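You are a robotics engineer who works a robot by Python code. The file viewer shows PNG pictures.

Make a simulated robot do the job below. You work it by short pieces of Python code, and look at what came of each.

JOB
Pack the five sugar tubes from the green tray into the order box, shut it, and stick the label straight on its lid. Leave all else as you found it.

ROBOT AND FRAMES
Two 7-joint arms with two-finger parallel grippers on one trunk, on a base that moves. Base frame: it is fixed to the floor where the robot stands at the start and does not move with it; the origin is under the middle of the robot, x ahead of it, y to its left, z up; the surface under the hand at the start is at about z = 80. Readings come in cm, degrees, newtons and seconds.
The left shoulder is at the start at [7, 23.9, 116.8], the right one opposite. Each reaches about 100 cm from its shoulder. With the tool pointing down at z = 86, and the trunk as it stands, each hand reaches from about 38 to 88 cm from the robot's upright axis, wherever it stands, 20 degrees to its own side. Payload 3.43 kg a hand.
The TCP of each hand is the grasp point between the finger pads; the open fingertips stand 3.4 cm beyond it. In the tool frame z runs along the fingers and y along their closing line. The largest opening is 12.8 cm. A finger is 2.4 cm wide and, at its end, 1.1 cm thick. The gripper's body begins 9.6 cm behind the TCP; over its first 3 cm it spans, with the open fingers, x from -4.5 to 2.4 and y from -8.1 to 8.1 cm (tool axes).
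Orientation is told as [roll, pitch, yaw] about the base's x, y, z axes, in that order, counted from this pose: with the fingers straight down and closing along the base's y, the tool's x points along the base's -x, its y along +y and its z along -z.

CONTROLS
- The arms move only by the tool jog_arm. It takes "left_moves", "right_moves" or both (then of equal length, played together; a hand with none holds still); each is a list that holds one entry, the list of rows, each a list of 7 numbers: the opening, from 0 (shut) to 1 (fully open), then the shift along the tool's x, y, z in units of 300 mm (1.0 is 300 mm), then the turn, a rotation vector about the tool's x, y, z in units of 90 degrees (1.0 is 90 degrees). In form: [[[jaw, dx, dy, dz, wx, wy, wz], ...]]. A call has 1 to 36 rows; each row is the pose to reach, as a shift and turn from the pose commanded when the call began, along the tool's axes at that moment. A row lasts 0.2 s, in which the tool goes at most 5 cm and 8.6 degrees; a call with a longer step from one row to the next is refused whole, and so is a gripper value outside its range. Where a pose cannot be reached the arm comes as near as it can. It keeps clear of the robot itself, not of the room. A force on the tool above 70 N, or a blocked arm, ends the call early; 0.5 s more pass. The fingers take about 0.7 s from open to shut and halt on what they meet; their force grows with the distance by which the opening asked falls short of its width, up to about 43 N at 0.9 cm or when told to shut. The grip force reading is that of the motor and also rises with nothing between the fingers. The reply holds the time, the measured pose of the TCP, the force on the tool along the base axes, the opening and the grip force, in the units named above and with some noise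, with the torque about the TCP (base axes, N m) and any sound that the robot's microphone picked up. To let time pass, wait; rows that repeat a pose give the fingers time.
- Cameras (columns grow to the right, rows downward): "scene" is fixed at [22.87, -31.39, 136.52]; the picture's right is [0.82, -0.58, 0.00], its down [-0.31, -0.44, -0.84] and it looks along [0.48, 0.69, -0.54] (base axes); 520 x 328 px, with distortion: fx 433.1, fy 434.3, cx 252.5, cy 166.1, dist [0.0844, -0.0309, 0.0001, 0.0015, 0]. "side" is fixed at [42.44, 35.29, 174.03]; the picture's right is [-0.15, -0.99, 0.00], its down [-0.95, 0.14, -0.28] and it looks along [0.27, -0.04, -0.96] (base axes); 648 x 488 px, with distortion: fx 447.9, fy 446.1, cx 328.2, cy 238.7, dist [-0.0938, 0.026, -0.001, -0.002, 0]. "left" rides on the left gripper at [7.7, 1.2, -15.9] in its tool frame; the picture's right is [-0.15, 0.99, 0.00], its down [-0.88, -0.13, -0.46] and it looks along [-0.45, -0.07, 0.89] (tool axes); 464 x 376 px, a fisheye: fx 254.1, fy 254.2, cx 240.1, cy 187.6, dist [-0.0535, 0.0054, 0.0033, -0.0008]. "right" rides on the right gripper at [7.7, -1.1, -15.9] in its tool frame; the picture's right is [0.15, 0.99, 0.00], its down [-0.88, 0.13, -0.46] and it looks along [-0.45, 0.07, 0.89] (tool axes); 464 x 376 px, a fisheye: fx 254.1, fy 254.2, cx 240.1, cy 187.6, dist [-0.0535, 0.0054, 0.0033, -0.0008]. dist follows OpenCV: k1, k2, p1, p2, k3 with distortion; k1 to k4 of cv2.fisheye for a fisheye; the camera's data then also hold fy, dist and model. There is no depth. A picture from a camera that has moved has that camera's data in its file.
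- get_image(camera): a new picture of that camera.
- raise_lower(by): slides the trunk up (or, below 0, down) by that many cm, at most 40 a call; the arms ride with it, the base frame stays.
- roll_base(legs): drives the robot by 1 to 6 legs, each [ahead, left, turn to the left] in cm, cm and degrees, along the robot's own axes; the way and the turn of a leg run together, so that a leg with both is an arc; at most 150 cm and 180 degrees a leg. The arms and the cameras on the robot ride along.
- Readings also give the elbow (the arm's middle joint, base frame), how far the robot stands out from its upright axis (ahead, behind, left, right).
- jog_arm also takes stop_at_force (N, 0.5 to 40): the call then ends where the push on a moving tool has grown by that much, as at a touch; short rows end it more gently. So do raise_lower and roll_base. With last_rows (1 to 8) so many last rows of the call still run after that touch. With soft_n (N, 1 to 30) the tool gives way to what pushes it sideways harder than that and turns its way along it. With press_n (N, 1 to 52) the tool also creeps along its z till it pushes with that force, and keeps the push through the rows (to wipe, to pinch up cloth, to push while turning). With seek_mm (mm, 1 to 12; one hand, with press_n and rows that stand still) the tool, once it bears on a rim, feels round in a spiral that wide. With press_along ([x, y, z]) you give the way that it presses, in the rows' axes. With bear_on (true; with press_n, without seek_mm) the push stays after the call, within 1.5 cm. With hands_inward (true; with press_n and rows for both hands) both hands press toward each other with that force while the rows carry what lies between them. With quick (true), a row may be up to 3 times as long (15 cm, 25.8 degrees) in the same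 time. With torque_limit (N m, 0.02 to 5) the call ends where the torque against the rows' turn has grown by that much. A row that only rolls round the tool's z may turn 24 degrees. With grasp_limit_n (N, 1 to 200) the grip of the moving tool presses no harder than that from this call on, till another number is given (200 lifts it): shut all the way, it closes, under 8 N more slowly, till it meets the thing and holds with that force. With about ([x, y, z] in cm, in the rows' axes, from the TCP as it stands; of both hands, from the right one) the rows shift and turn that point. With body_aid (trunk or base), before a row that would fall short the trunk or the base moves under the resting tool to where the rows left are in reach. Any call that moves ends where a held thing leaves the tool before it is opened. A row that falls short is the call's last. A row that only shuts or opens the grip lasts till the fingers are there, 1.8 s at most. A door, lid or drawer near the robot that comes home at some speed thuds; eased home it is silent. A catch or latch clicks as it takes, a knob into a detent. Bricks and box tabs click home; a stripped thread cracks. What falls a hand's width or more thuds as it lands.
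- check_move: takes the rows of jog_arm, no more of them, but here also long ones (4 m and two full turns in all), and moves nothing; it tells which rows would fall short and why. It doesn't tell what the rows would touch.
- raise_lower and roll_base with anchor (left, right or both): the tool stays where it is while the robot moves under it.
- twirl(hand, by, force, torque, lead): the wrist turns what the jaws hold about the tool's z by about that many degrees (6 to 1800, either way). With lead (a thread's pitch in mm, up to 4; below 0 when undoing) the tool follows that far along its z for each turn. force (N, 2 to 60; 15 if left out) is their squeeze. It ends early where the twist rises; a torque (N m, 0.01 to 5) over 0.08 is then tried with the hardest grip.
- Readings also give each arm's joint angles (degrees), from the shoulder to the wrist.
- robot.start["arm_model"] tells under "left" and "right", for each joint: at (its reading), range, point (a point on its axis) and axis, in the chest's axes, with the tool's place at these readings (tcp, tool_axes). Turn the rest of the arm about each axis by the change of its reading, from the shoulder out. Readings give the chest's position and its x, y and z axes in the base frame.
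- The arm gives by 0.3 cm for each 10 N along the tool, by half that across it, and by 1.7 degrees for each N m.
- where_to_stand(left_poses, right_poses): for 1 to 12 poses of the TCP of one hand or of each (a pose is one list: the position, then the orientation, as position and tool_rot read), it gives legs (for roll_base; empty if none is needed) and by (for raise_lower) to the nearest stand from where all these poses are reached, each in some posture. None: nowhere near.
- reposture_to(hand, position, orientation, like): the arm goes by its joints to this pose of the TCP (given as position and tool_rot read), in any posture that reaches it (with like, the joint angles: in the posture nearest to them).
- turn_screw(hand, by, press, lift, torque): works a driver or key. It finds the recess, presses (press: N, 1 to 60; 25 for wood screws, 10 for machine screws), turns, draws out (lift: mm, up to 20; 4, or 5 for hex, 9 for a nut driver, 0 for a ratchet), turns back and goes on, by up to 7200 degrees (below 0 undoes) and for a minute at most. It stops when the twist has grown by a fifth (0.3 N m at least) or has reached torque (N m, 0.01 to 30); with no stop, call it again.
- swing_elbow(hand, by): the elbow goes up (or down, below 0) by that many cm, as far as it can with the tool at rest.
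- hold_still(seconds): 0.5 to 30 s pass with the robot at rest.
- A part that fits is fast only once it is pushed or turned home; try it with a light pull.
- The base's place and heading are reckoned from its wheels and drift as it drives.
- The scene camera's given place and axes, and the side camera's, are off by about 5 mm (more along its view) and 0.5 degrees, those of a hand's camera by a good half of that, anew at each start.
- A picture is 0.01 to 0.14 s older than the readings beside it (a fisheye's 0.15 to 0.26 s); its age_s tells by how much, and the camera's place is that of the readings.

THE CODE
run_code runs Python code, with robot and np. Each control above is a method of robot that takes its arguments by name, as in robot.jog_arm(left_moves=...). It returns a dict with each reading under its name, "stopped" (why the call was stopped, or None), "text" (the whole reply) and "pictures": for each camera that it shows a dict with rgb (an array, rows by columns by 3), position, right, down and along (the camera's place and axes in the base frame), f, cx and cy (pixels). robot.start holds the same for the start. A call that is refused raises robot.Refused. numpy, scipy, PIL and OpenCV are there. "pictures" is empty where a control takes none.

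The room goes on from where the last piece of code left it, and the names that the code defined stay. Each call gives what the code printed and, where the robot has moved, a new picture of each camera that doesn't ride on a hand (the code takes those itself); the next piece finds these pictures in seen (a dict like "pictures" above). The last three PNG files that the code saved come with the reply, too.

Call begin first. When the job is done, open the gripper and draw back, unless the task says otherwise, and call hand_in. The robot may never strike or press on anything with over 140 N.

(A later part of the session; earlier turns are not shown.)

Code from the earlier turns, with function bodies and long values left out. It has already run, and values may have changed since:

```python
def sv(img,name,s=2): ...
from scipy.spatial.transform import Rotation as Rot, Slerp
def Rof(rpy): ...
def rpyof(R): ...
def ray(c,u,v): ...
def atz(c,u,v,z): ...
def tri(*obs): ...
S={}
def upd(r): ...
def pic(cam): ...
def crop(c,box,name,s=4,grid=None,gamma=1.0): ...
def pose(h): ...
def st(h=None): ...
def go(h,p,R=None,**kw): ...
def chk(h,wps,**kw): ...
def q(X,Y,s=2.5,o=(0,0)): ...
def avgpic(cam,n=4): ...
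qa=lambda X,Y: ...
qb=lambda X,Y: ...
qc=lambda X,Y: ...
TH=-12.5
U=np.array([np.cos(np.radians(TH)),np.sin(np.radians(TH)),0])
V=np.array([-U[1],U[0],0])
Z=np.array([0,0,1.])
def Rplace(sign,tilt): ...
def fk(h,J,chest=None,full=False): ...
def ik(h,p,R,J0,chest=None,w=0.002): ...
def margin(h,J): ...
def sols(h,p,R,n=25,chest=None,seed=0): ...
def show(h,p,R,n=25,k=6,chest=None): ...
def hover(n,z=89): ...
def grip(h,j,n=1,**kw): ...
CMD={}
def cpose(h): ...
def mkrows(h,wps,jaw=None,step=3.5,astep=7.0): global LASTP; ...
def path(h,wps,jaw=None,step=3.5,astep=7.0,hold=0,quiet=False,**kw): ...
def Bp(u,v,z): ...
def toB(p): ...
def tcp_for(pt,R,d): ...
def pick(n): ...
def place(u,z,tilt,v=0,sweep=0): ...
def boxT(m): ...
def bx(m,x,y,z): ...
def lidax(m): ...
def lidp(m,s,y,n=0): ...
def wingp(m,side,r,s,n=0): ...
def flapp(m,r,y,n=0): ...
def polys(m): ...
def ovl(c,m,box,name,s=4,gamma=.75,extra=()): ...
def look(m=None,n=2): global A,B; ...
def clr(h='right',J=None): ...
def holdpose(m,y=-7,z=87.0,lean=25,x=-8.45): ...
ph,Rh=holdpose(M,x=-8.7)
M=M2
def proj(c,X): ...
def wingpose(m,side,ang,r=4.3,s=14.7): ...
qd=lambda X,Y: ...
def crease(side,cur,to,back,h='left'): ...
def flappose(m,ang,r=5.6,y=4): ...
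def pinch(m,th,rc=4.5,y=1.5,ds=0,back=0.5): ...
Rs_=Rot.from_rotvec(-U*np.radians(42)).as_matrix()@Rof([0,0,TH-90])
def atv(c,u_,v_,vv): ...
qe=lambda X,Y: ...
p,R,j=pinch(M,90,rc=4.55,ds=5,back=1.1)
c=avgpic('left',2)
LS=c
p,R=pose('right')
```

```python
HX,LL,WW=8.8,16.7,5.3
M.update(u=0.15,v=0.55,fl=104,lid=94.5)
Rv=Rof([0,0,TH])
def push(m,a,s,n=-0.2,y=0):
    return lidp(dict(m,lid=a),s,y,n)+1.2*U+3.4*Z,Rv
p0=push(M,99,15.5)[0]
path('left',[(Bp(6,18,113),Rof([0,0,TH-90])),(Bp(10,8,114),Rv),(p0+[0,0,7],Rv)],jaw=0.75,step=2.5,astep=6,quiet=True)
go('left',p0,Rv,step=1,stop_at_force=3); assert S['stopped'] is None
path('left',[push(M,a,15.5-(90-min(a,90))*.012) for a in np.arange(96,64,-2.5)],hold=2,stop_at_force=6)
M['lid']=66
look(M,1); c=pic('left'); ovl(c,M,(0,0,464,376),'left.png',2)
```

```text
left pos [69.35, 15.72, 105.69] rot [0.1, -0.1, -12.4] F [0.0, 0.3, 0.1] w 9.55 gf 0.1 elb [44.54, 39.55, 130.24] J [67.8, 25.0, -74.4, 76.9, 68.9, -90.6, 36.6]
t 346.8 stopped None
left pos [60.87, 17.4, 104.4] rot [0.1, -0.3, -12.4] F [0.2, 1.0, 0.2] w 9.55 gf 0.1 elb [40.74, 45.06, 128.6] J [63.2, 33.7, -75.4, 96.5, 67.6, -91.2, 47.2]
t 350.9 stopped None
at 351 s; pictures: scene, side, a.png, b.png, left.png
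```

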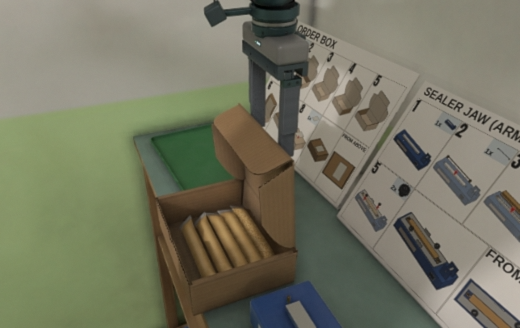

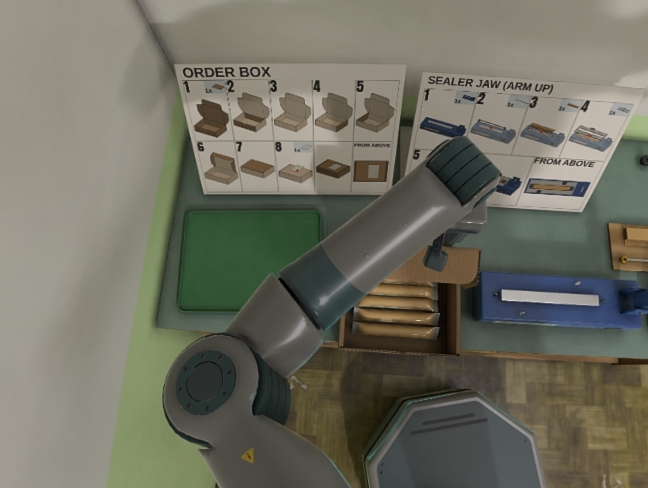

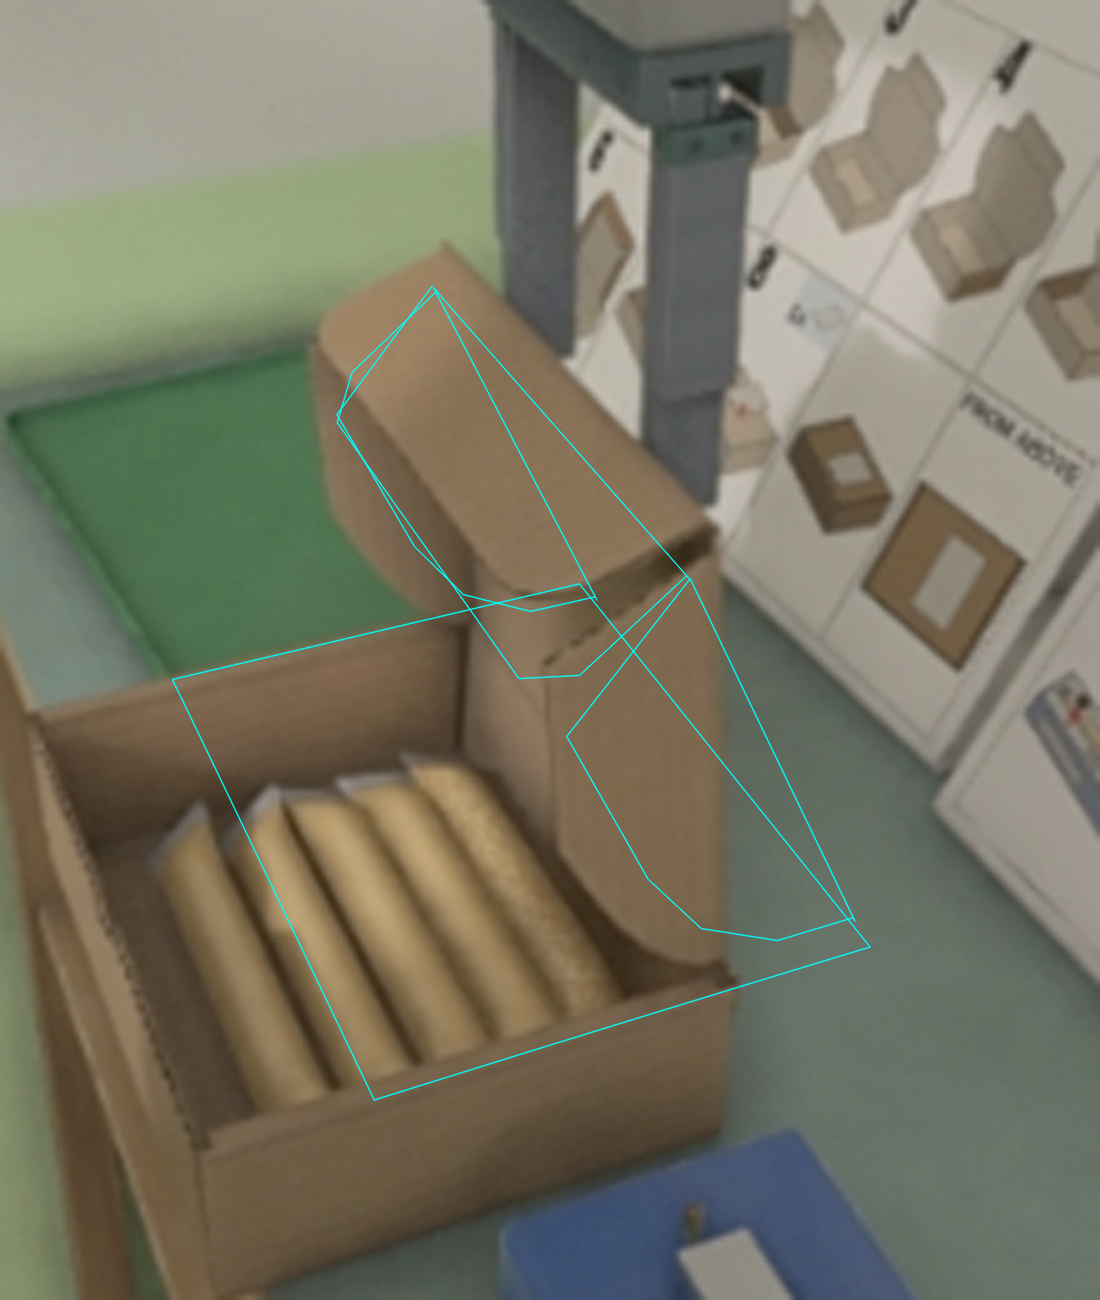

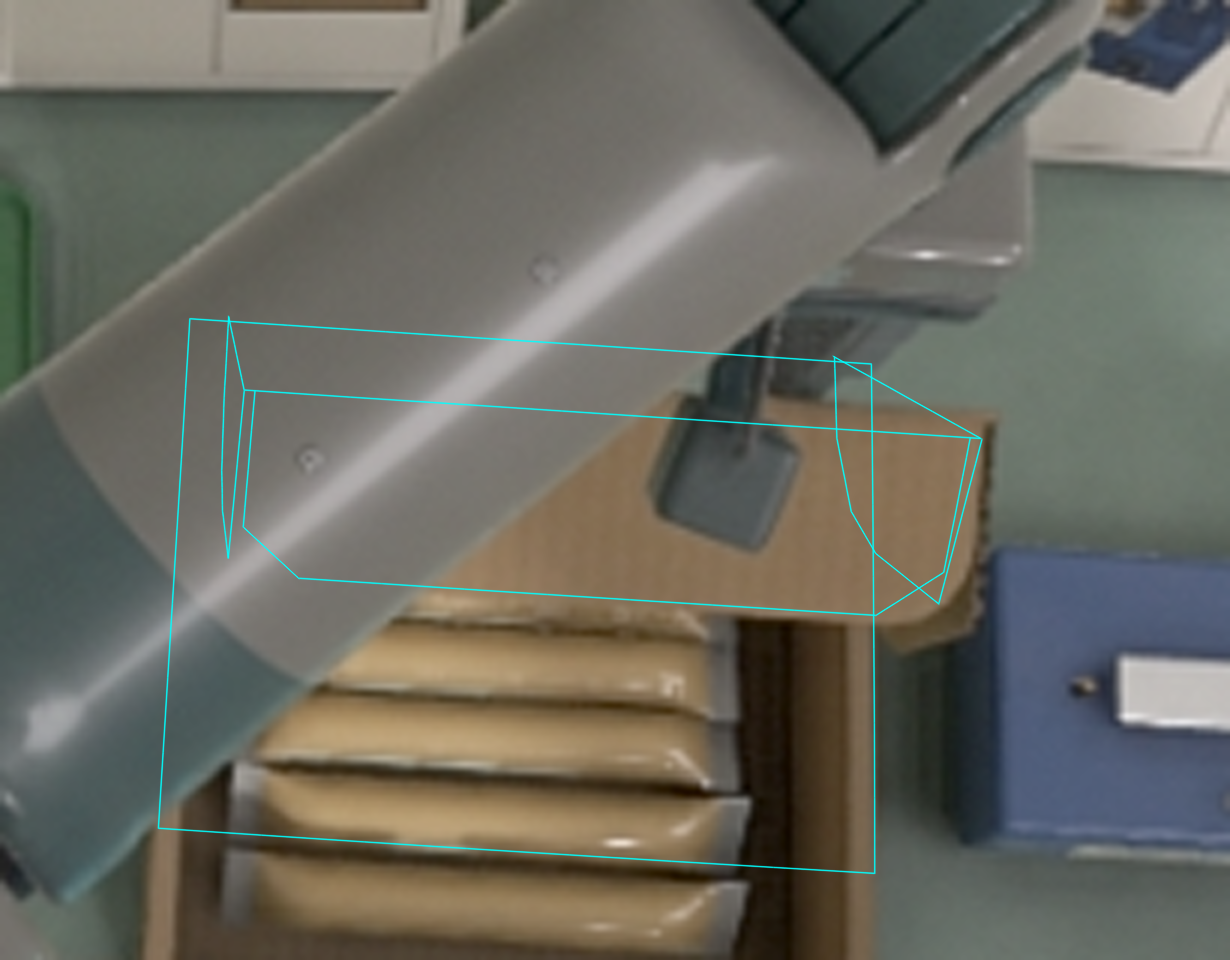

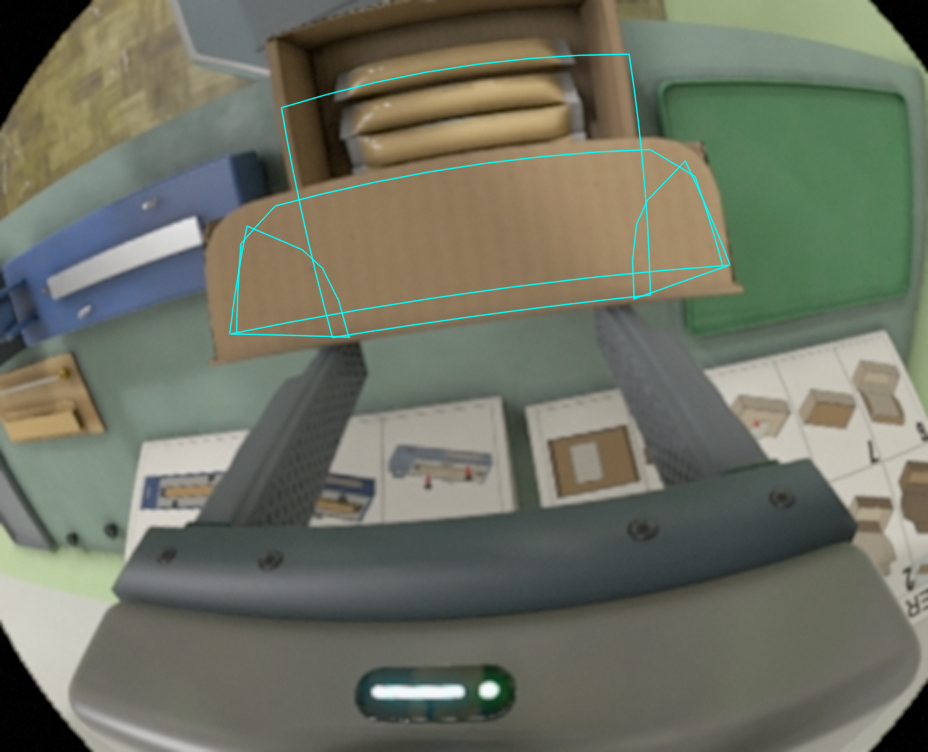

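```python
p,R=cpose('left')
path('left',[(p+5*U+[0,0,1],R),(p+5*U+[0,0,9],R),(Bp(0,22,113),R)],step=1.5)
M.update(u=-5.2,lid=92)
A=avgpic('scene',2);B=avgpic('side',2)
ovl(A,M,(130,55,350,325),'a.png',4); ovl(B,M,(315,200,520,370),'b.png',5)
```

```text
left pos [61.88, 39.34, 112.94] rot [0.0, -0.2, -12.4] F [-0.2, -0.3, 0.2] w 9.55 gf 0.0 elb [32.5, 57.25, 135.63] J [67.1, 54.7, -68.4, 94.7, 77.1, -93.2, 24.7]
t 356.6 stopped None
at 357 s; pictures: scene, side, a.png, b.png
```

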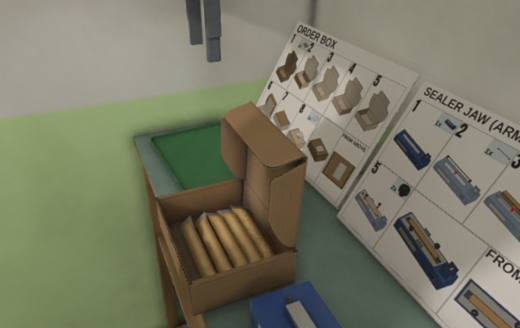

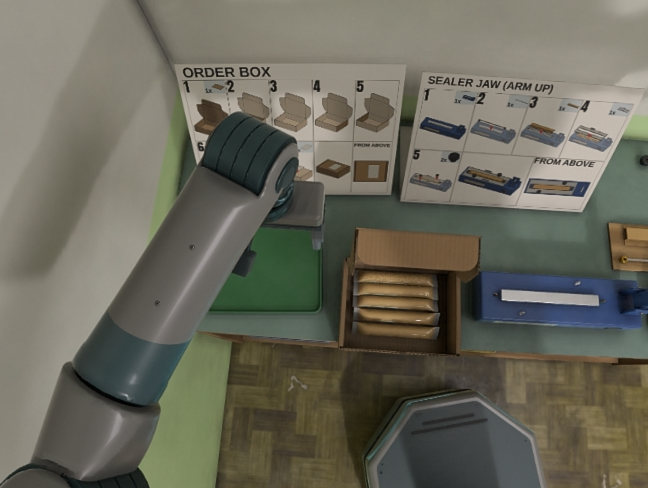

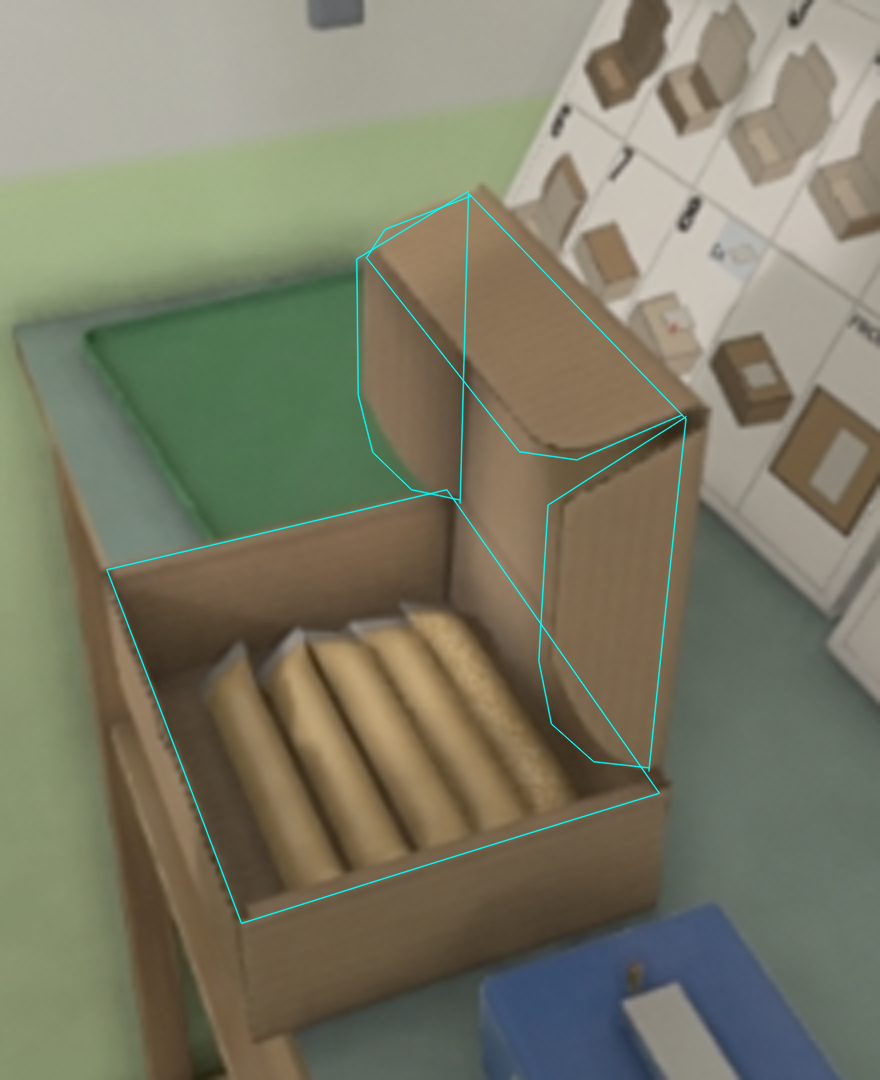

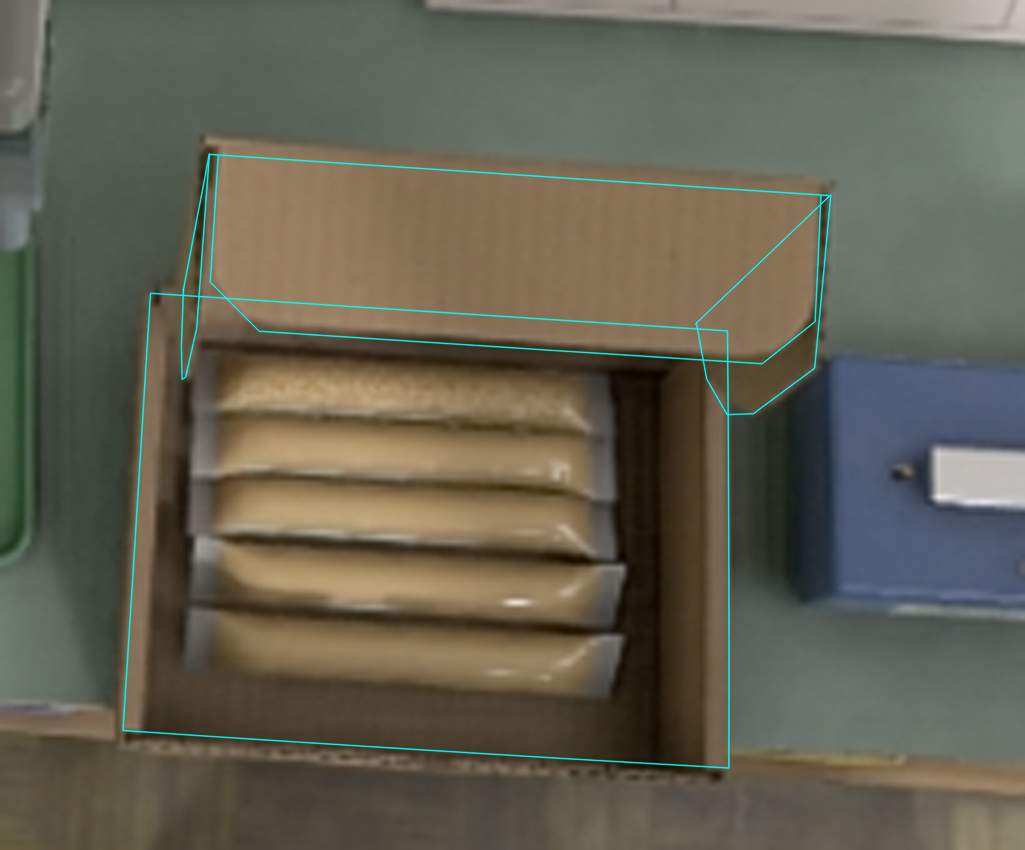

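```python
Rst=Rot.from_rotvec(-V*np.radians(45)).as_matrix()@Rof([0,0,TH])
def stop(u,z=84.4,v=0.55):
    return Bp(u,v,z)-3.4*Rst[:,2]+1.2*Rst[:,0],Rst
wp=[(Bp(-14,14,104),Rot.from_rotvec(-V*np.radians(20)).as_matrix()@Rof([0,0,TH])),stop(-17,92),stop(-16.5)]
chk('left',wp+[stop(-8.8)])
J=np.array(S['left_joint angles'])
for p,R in wp+[stop(-8.8)]:
    J,e=ik('left',p,R,J); print(J.round(),round(e,2),[x.round() for x in fk('left',J,full=True)[2][3:6:2]])
```

```text
every row is in reach
[ 44.  71. -72. 131.  46. -67.  52.] 0.0 [array([ 19.,  63., 134.]), array([ 38.,  36., 126.])]
[ 10.  57. -76. 133. -22. -65.  79.] 0.0 [array([ 12.,  58., 119.]), array([ 21.,  26., 110.])]
[  8.  52. -76. 120. -28. -57.  84.] 0.0 [array([ 12.,  56., 117.]), array([ 21.,  26., 103.])]
[ 17.  48. -76. 114. -18. -55.  79.] 0.0 [array([ 17.,  53., 116.]), array([ 29.,  25., 103.])]
at 357 s; pictures: scene, side
```

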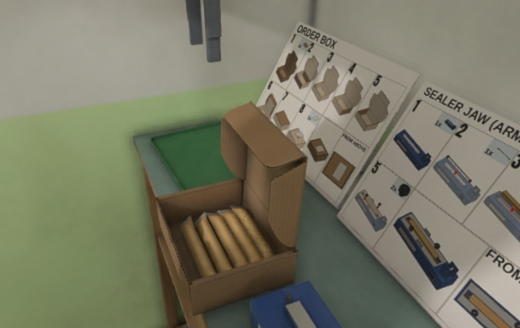

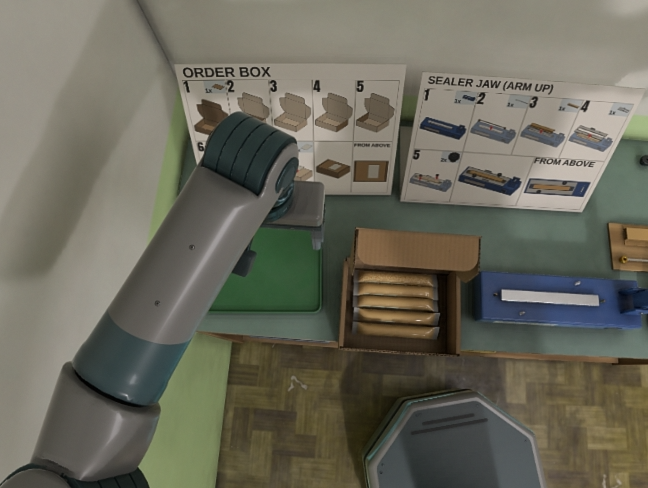

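```python
path('left',wp,jaw=0.95,step=2.5,astep=5,hold=1); print(S['stands out'])
c=pic('left'); ovl(c,M,(0,0,464,376),'b.png',2)
path('left',[stop(-8.8)],step=.4,stop_at_force=6)
M.update(u=0.05,lid=93)
A=avgpic('scene',2); ovl(A,M,(130,55,350,325),'a.png',4)
c=pic('left'); ovl(c,M,(0,0,464,376),'left.png',2)
```

```text
left pos [37.59, 22.74, 86.11] rot [-0.2, -45.1, -12.3] F [-0.2, 0.9, 0.0] w 12.18 gf 0.0 elb [12.72, 56.08, 117.1] J [11.2, 52.9, -80.4, 120.7, -28.6, -58.2, 86.8]
t 361.2 stopped None
[43.6, 29.9, 63.5, 72.4]
left pos [44.95, 21.06, 85.83] rot [-0.3, -44.9, -12.2] F [-1.0, 0.5, -0.1] w 12.18 gf 0.0 elb [17.67, 53.96, 116.07] J [19.1, 48.7, -79.2, 115.2, -18.8, -56.0, 82.0]
t 365.7 stopped None
at 366 s; pictures: scene, side, b.png, a.png, left.png
```

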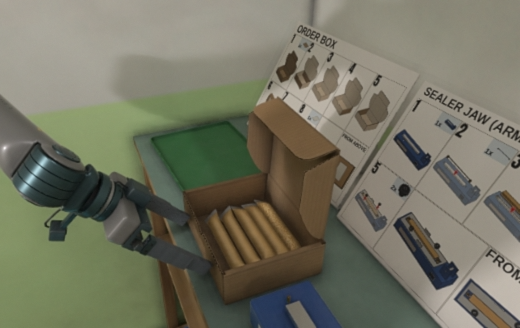

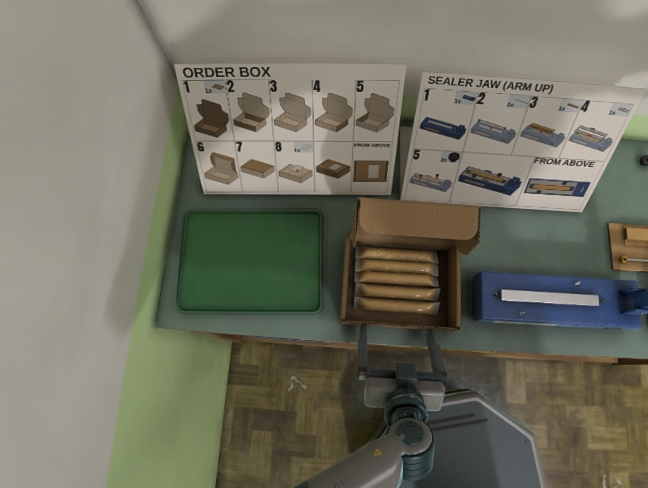

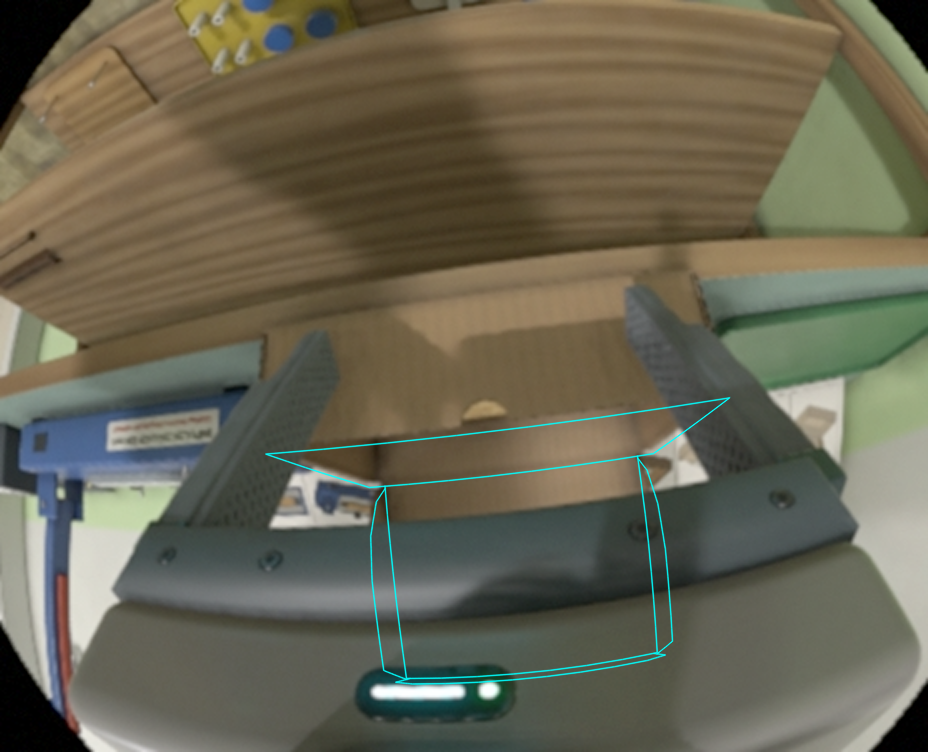

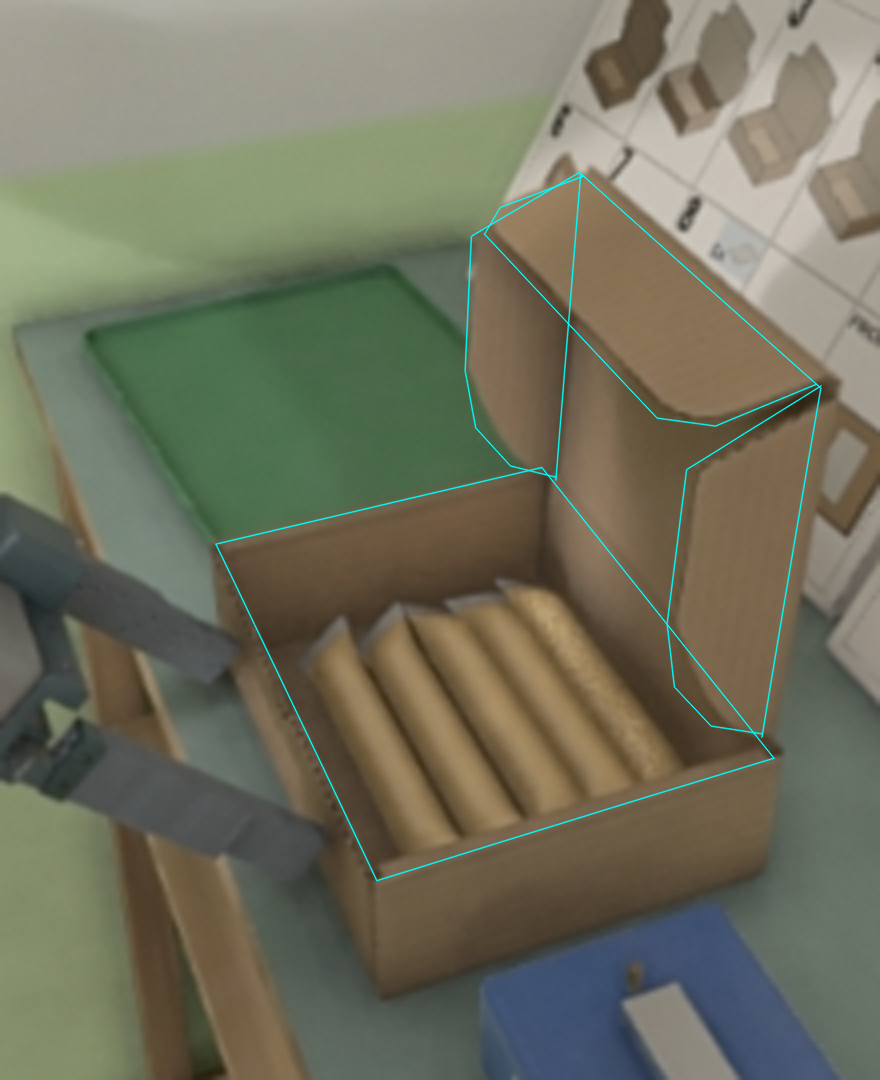

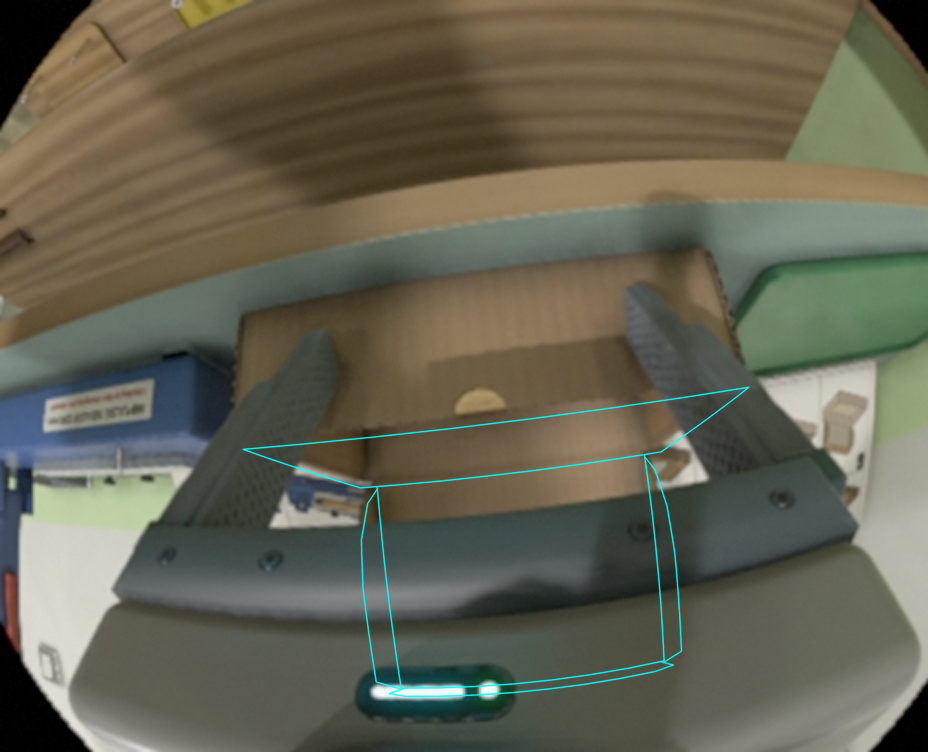

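```python
M.update(u=0.0,lid=93.5)
def push(m,a,s,n=-0.2,y=-1.5):
    return lidp(dict(m,lid=a),s,y,n)+1.2*U+3.4*Z,Rv
p0=push(M,99,15.5)[0]
wp=[([44,-16,144],[0,0,-15]),([58,2,128],Rv),(p0+[0,0,8],Rv),(p0,Rv)]+[push(M,a,15) for a in(75,50,25,0)]
chk('right',wp)
J=np.array(S['right_joint angles'])
for p,R in wp:
    R=Rof(R) if np.array(R).shape==(3,) else R
    J,e=ik('right',np.array(p,float),R,J); print(J.round(),round(e,2),[x.round() for x in fk('right',J,full=True)[2][3:6:2]],clr('right',J))
```

```text
every row is in reach
[ 130.   38. -101.  120.  -56.   88.  -87.] 0.0 [array([ 34., -48., 167.]), array([ 44., -16., 168.])] 31.1
[ 110.   11. -108.   92.  -70.   76.  -91.] 0.0 [array([ 47., -29., 158.]), array([ 58.,   2., 152.])] 36.9
[  92.  -14. -111.   45.  -73.   76. -112.] 0.0 [array([ 48., -11., 145.]), array([ 69.,  14., 137.])] 33.1
[  84.  -16. -114.   38.  -76.   72. -115.] 0.0 [array([ 47., -10., 139.]), array([ 69.,  14., 129.])] 30.9
[  87.  -12. -116.   57.  -78.   67. -100.] 0.0 [array([ 48., -12., 141.]), array([ 63.,  16., 129.])] 30.4
[  86.  -12. -118.   67.  -82.   63.  -89.] 0.0 [array([ 48., -12., 140.]), array([ 57.,  17., 126.])] 30.1
[  82.  -14. -122.   69.  -86.   60.  -83.] 0.0 [array([ 47., -11., 137.]), array([ 53.,  18., 121.])] 29.2
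[  76.  -16. -125.   64.  -89.   57.  -84.] 0.0 [array([ 45., -10., 133.]), array([ 52.,  18., 114.])] 27.8
at 366 s; pictures: scene, side
```

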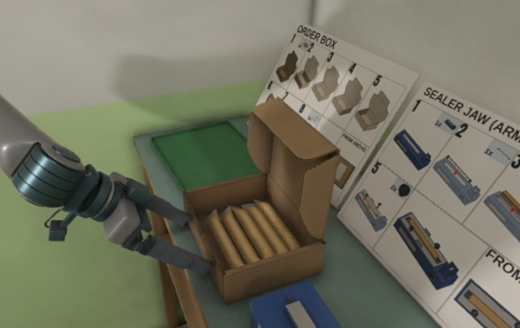

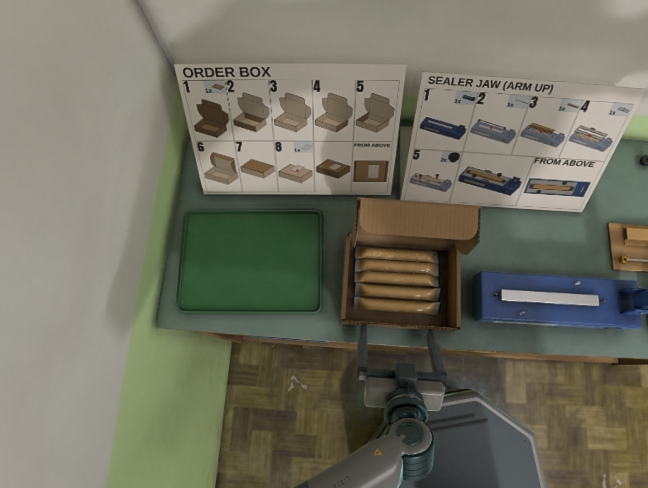

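```python
path('right',wp[:3],jaw=0.7,step=3,astep=5,hold=1); print(clr())
go('right',p0,Rv,step=1,stop_at_force=3); assert S['stopped'] is None
def frc():
    r=upd(robot.hold_still(seconds=0.6)); print('L',S['left_wrist_force'],'R',S['right_wrist_force'],clr())
frc()
path('right',[push(M,a,15.5) for a in np.arange(96,69,-2)],hold=2,stop_at_force=6); frc()
M['lid']=71
look(M,1); c=pic('left'); ovl(c,M,(100,130,400,290),'left.png',4)
```

```text
right pos [69.31, 14.24, 113.98] rot [0.0, 0.2, -12.8] F [-0.3, 0.1, -0.6] w 8.94 gf 0.0 elb [48.3, -11.76, 145.59] J [92.6, -12.6, -112.2, 46.8, -72.0, 75.3, -110.7]
t 372.1 stopped None
33.4
right pos [68.75, 14.07, 105.69] rot [0.0, 0.1, -12.7] F [-0.6, 0.9, 0.8] w 8.94 gf 0.1 elb [47.42, -10.91, 139.89] J [85.2, -14.1, -114.7, 42.6, -75.4, 70.7, -112.1]
t 376.7 stopped None
L [0.2, 0.5, -0.3] R [0.1, 0.8, 0.8] 31.0
right pos [61.18, 15.82, 105.21] rot [0.0, 0.0, -12.6] F [1.7, 0.1, 0.2] w 8.94 gf 0.1 elb [48.39, -12.56, 143.25] J [90.1, -11.8, -119.4, 63.5, -75.9, 63.9, -95.3]
t 381.0 stopped None
L [-0.7, -0.1, 0.4] R [1.6, -0.1, 1.2] 31.8
at 382 s; pictures: scene, side, a.png, b.png, left.png
```

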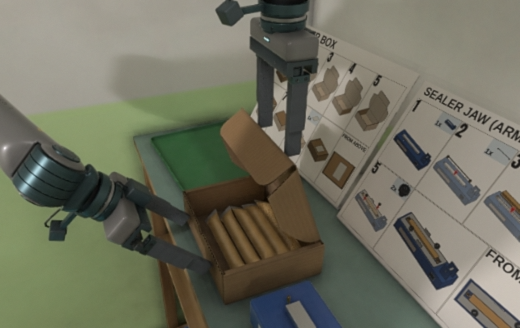

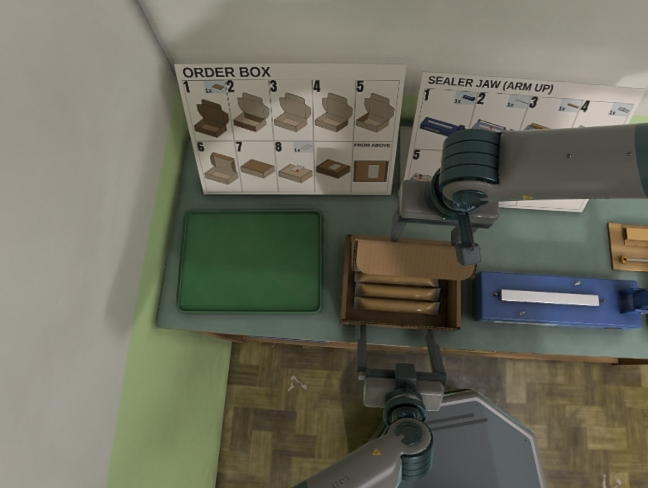

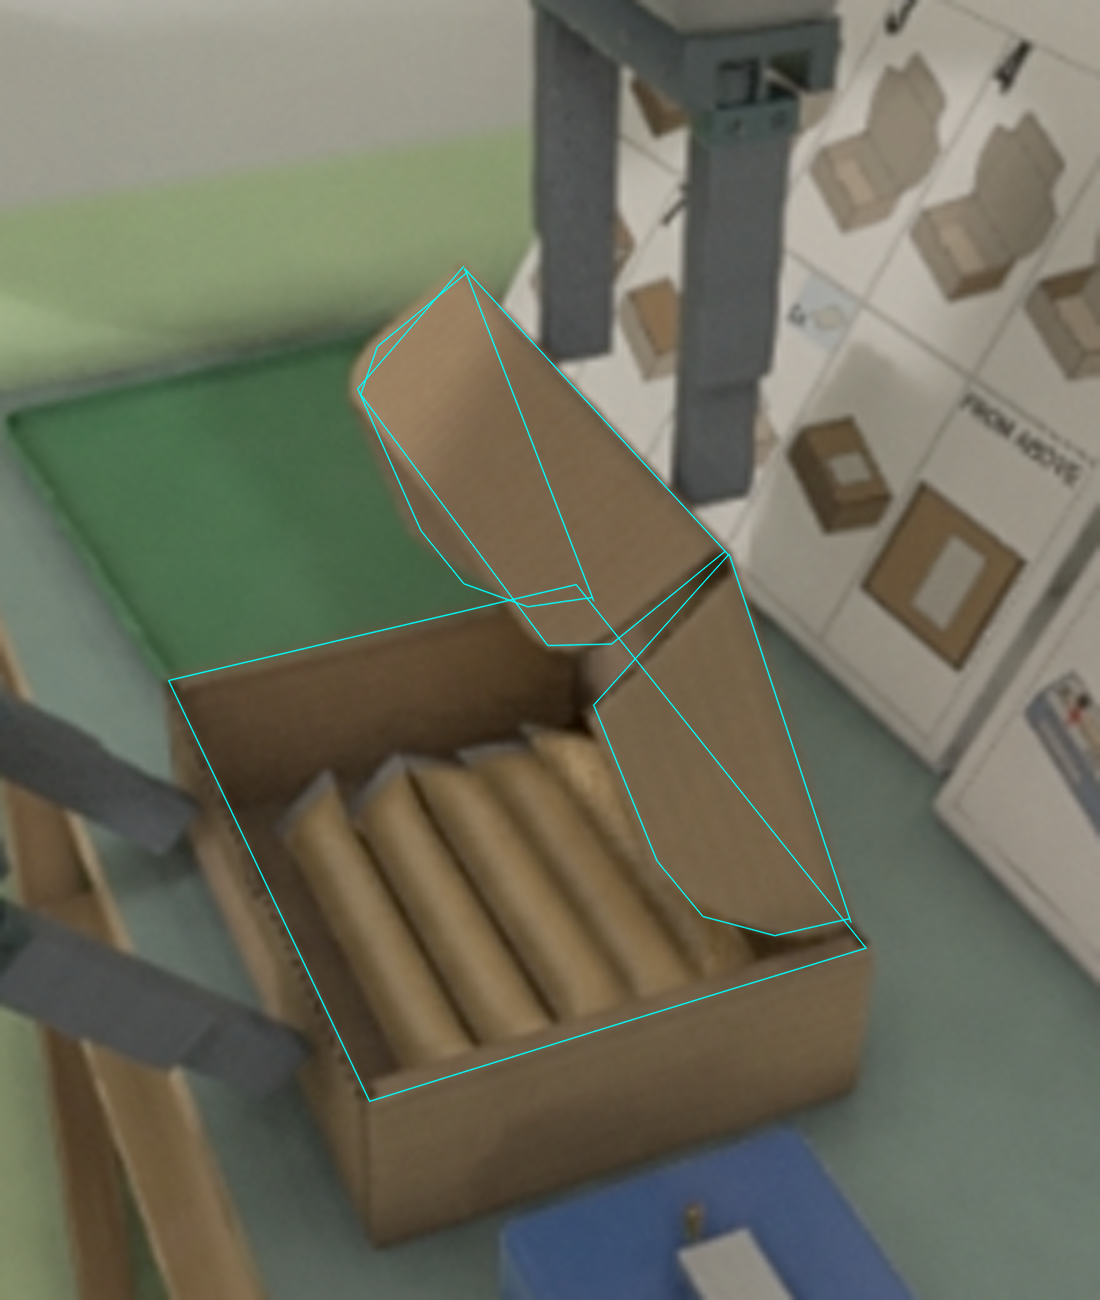

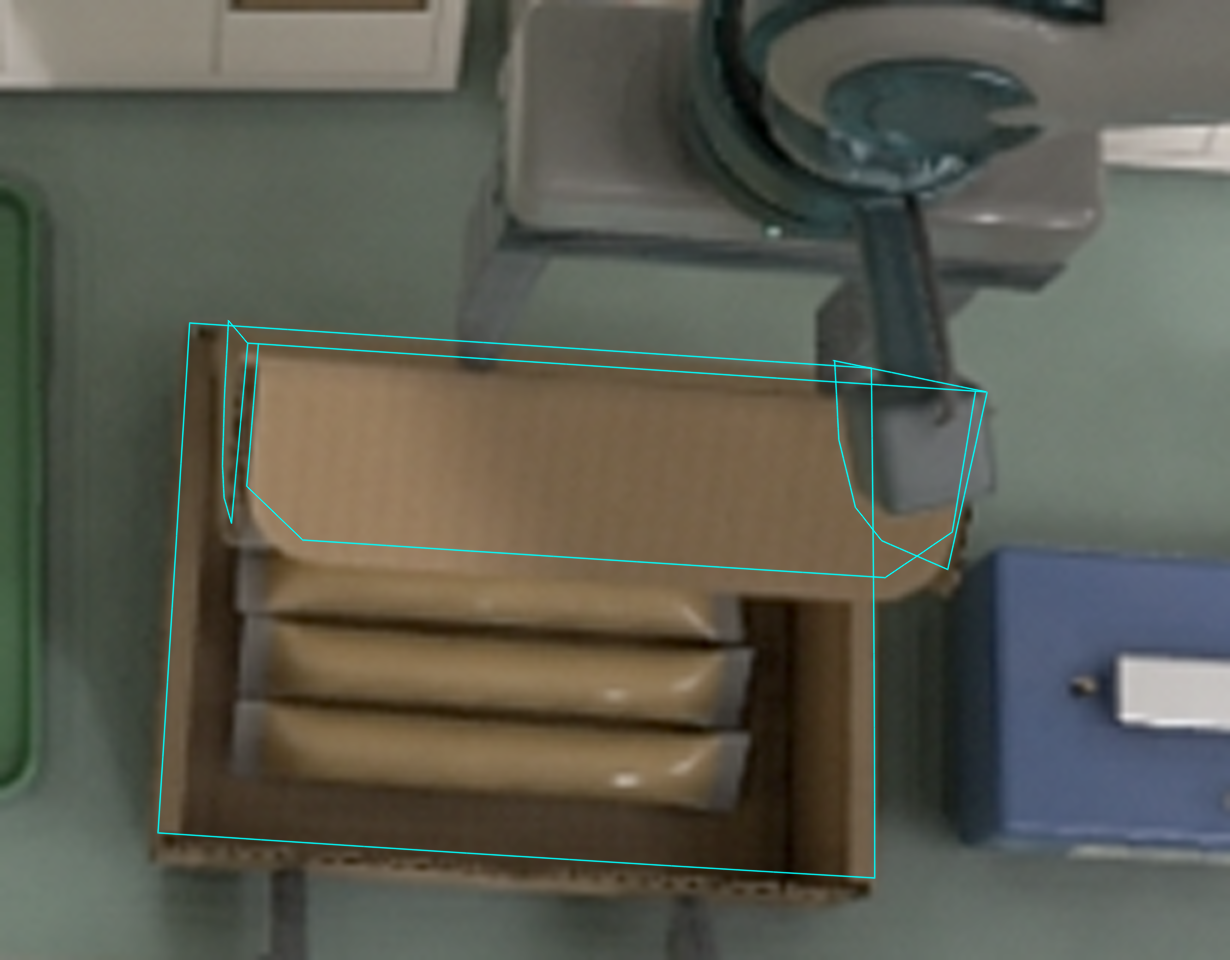

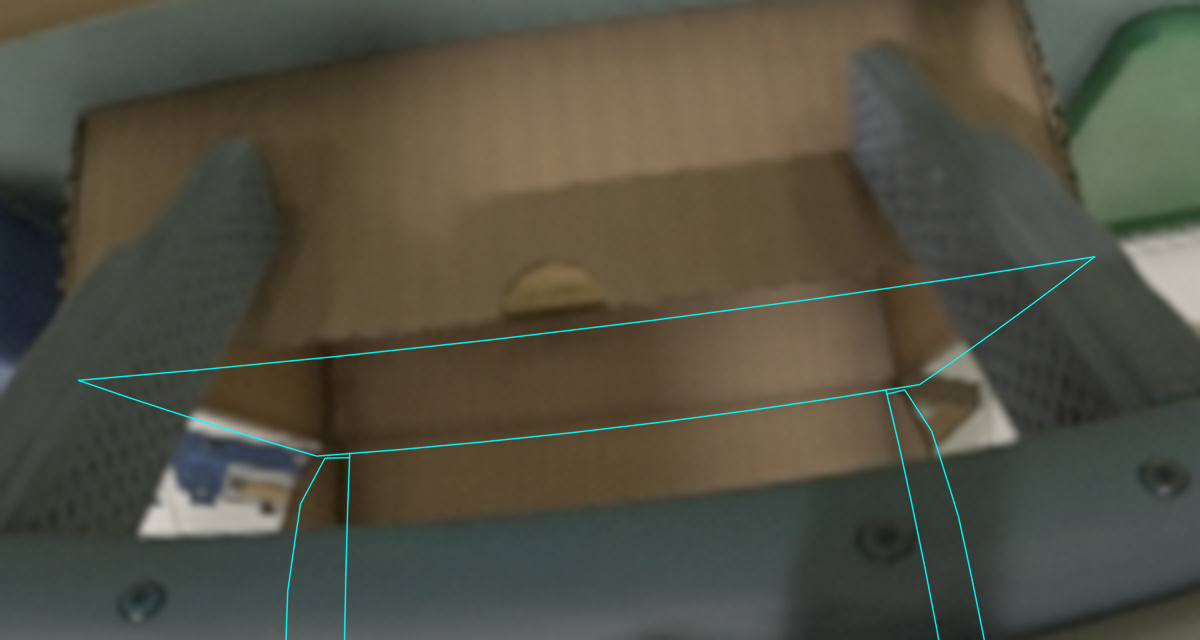

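```python
path('right',[push(M,a,15.5-(70-a)*.01) for a in np.arange(68,41,-2)],hold=2,stop_at_force=5); frc()
M.update(lid=41,u=-0.1)
A=avgpic('scene',2); ovl(A,M,(150,120,350,315),'a.png',5)
c=pic('right'); ovl(c,None,(60,0,440,260),'right.png',3)
c=pic('left'); ovl(c,None,(100,130,400,290),'left.png',4)
```

```text
right pos [55.34, 16.93, 100.92] rot [0.0, 0.1, -12.5] F [1.7, 1.5, 0.1] w 8.94 gf 0.0 elb [48.16, -12.19, 140.4] J [87.5, -12.1, -120.4, 72.1, -82.5, 60.7, -84.4]
t 385.2 stopped None
L [0.1, 0.0, -0.4] R [1.1, 0.3, 1.3] 30.5
at 386 s; pictures: scene, side, a.png, right.png, left.png
```

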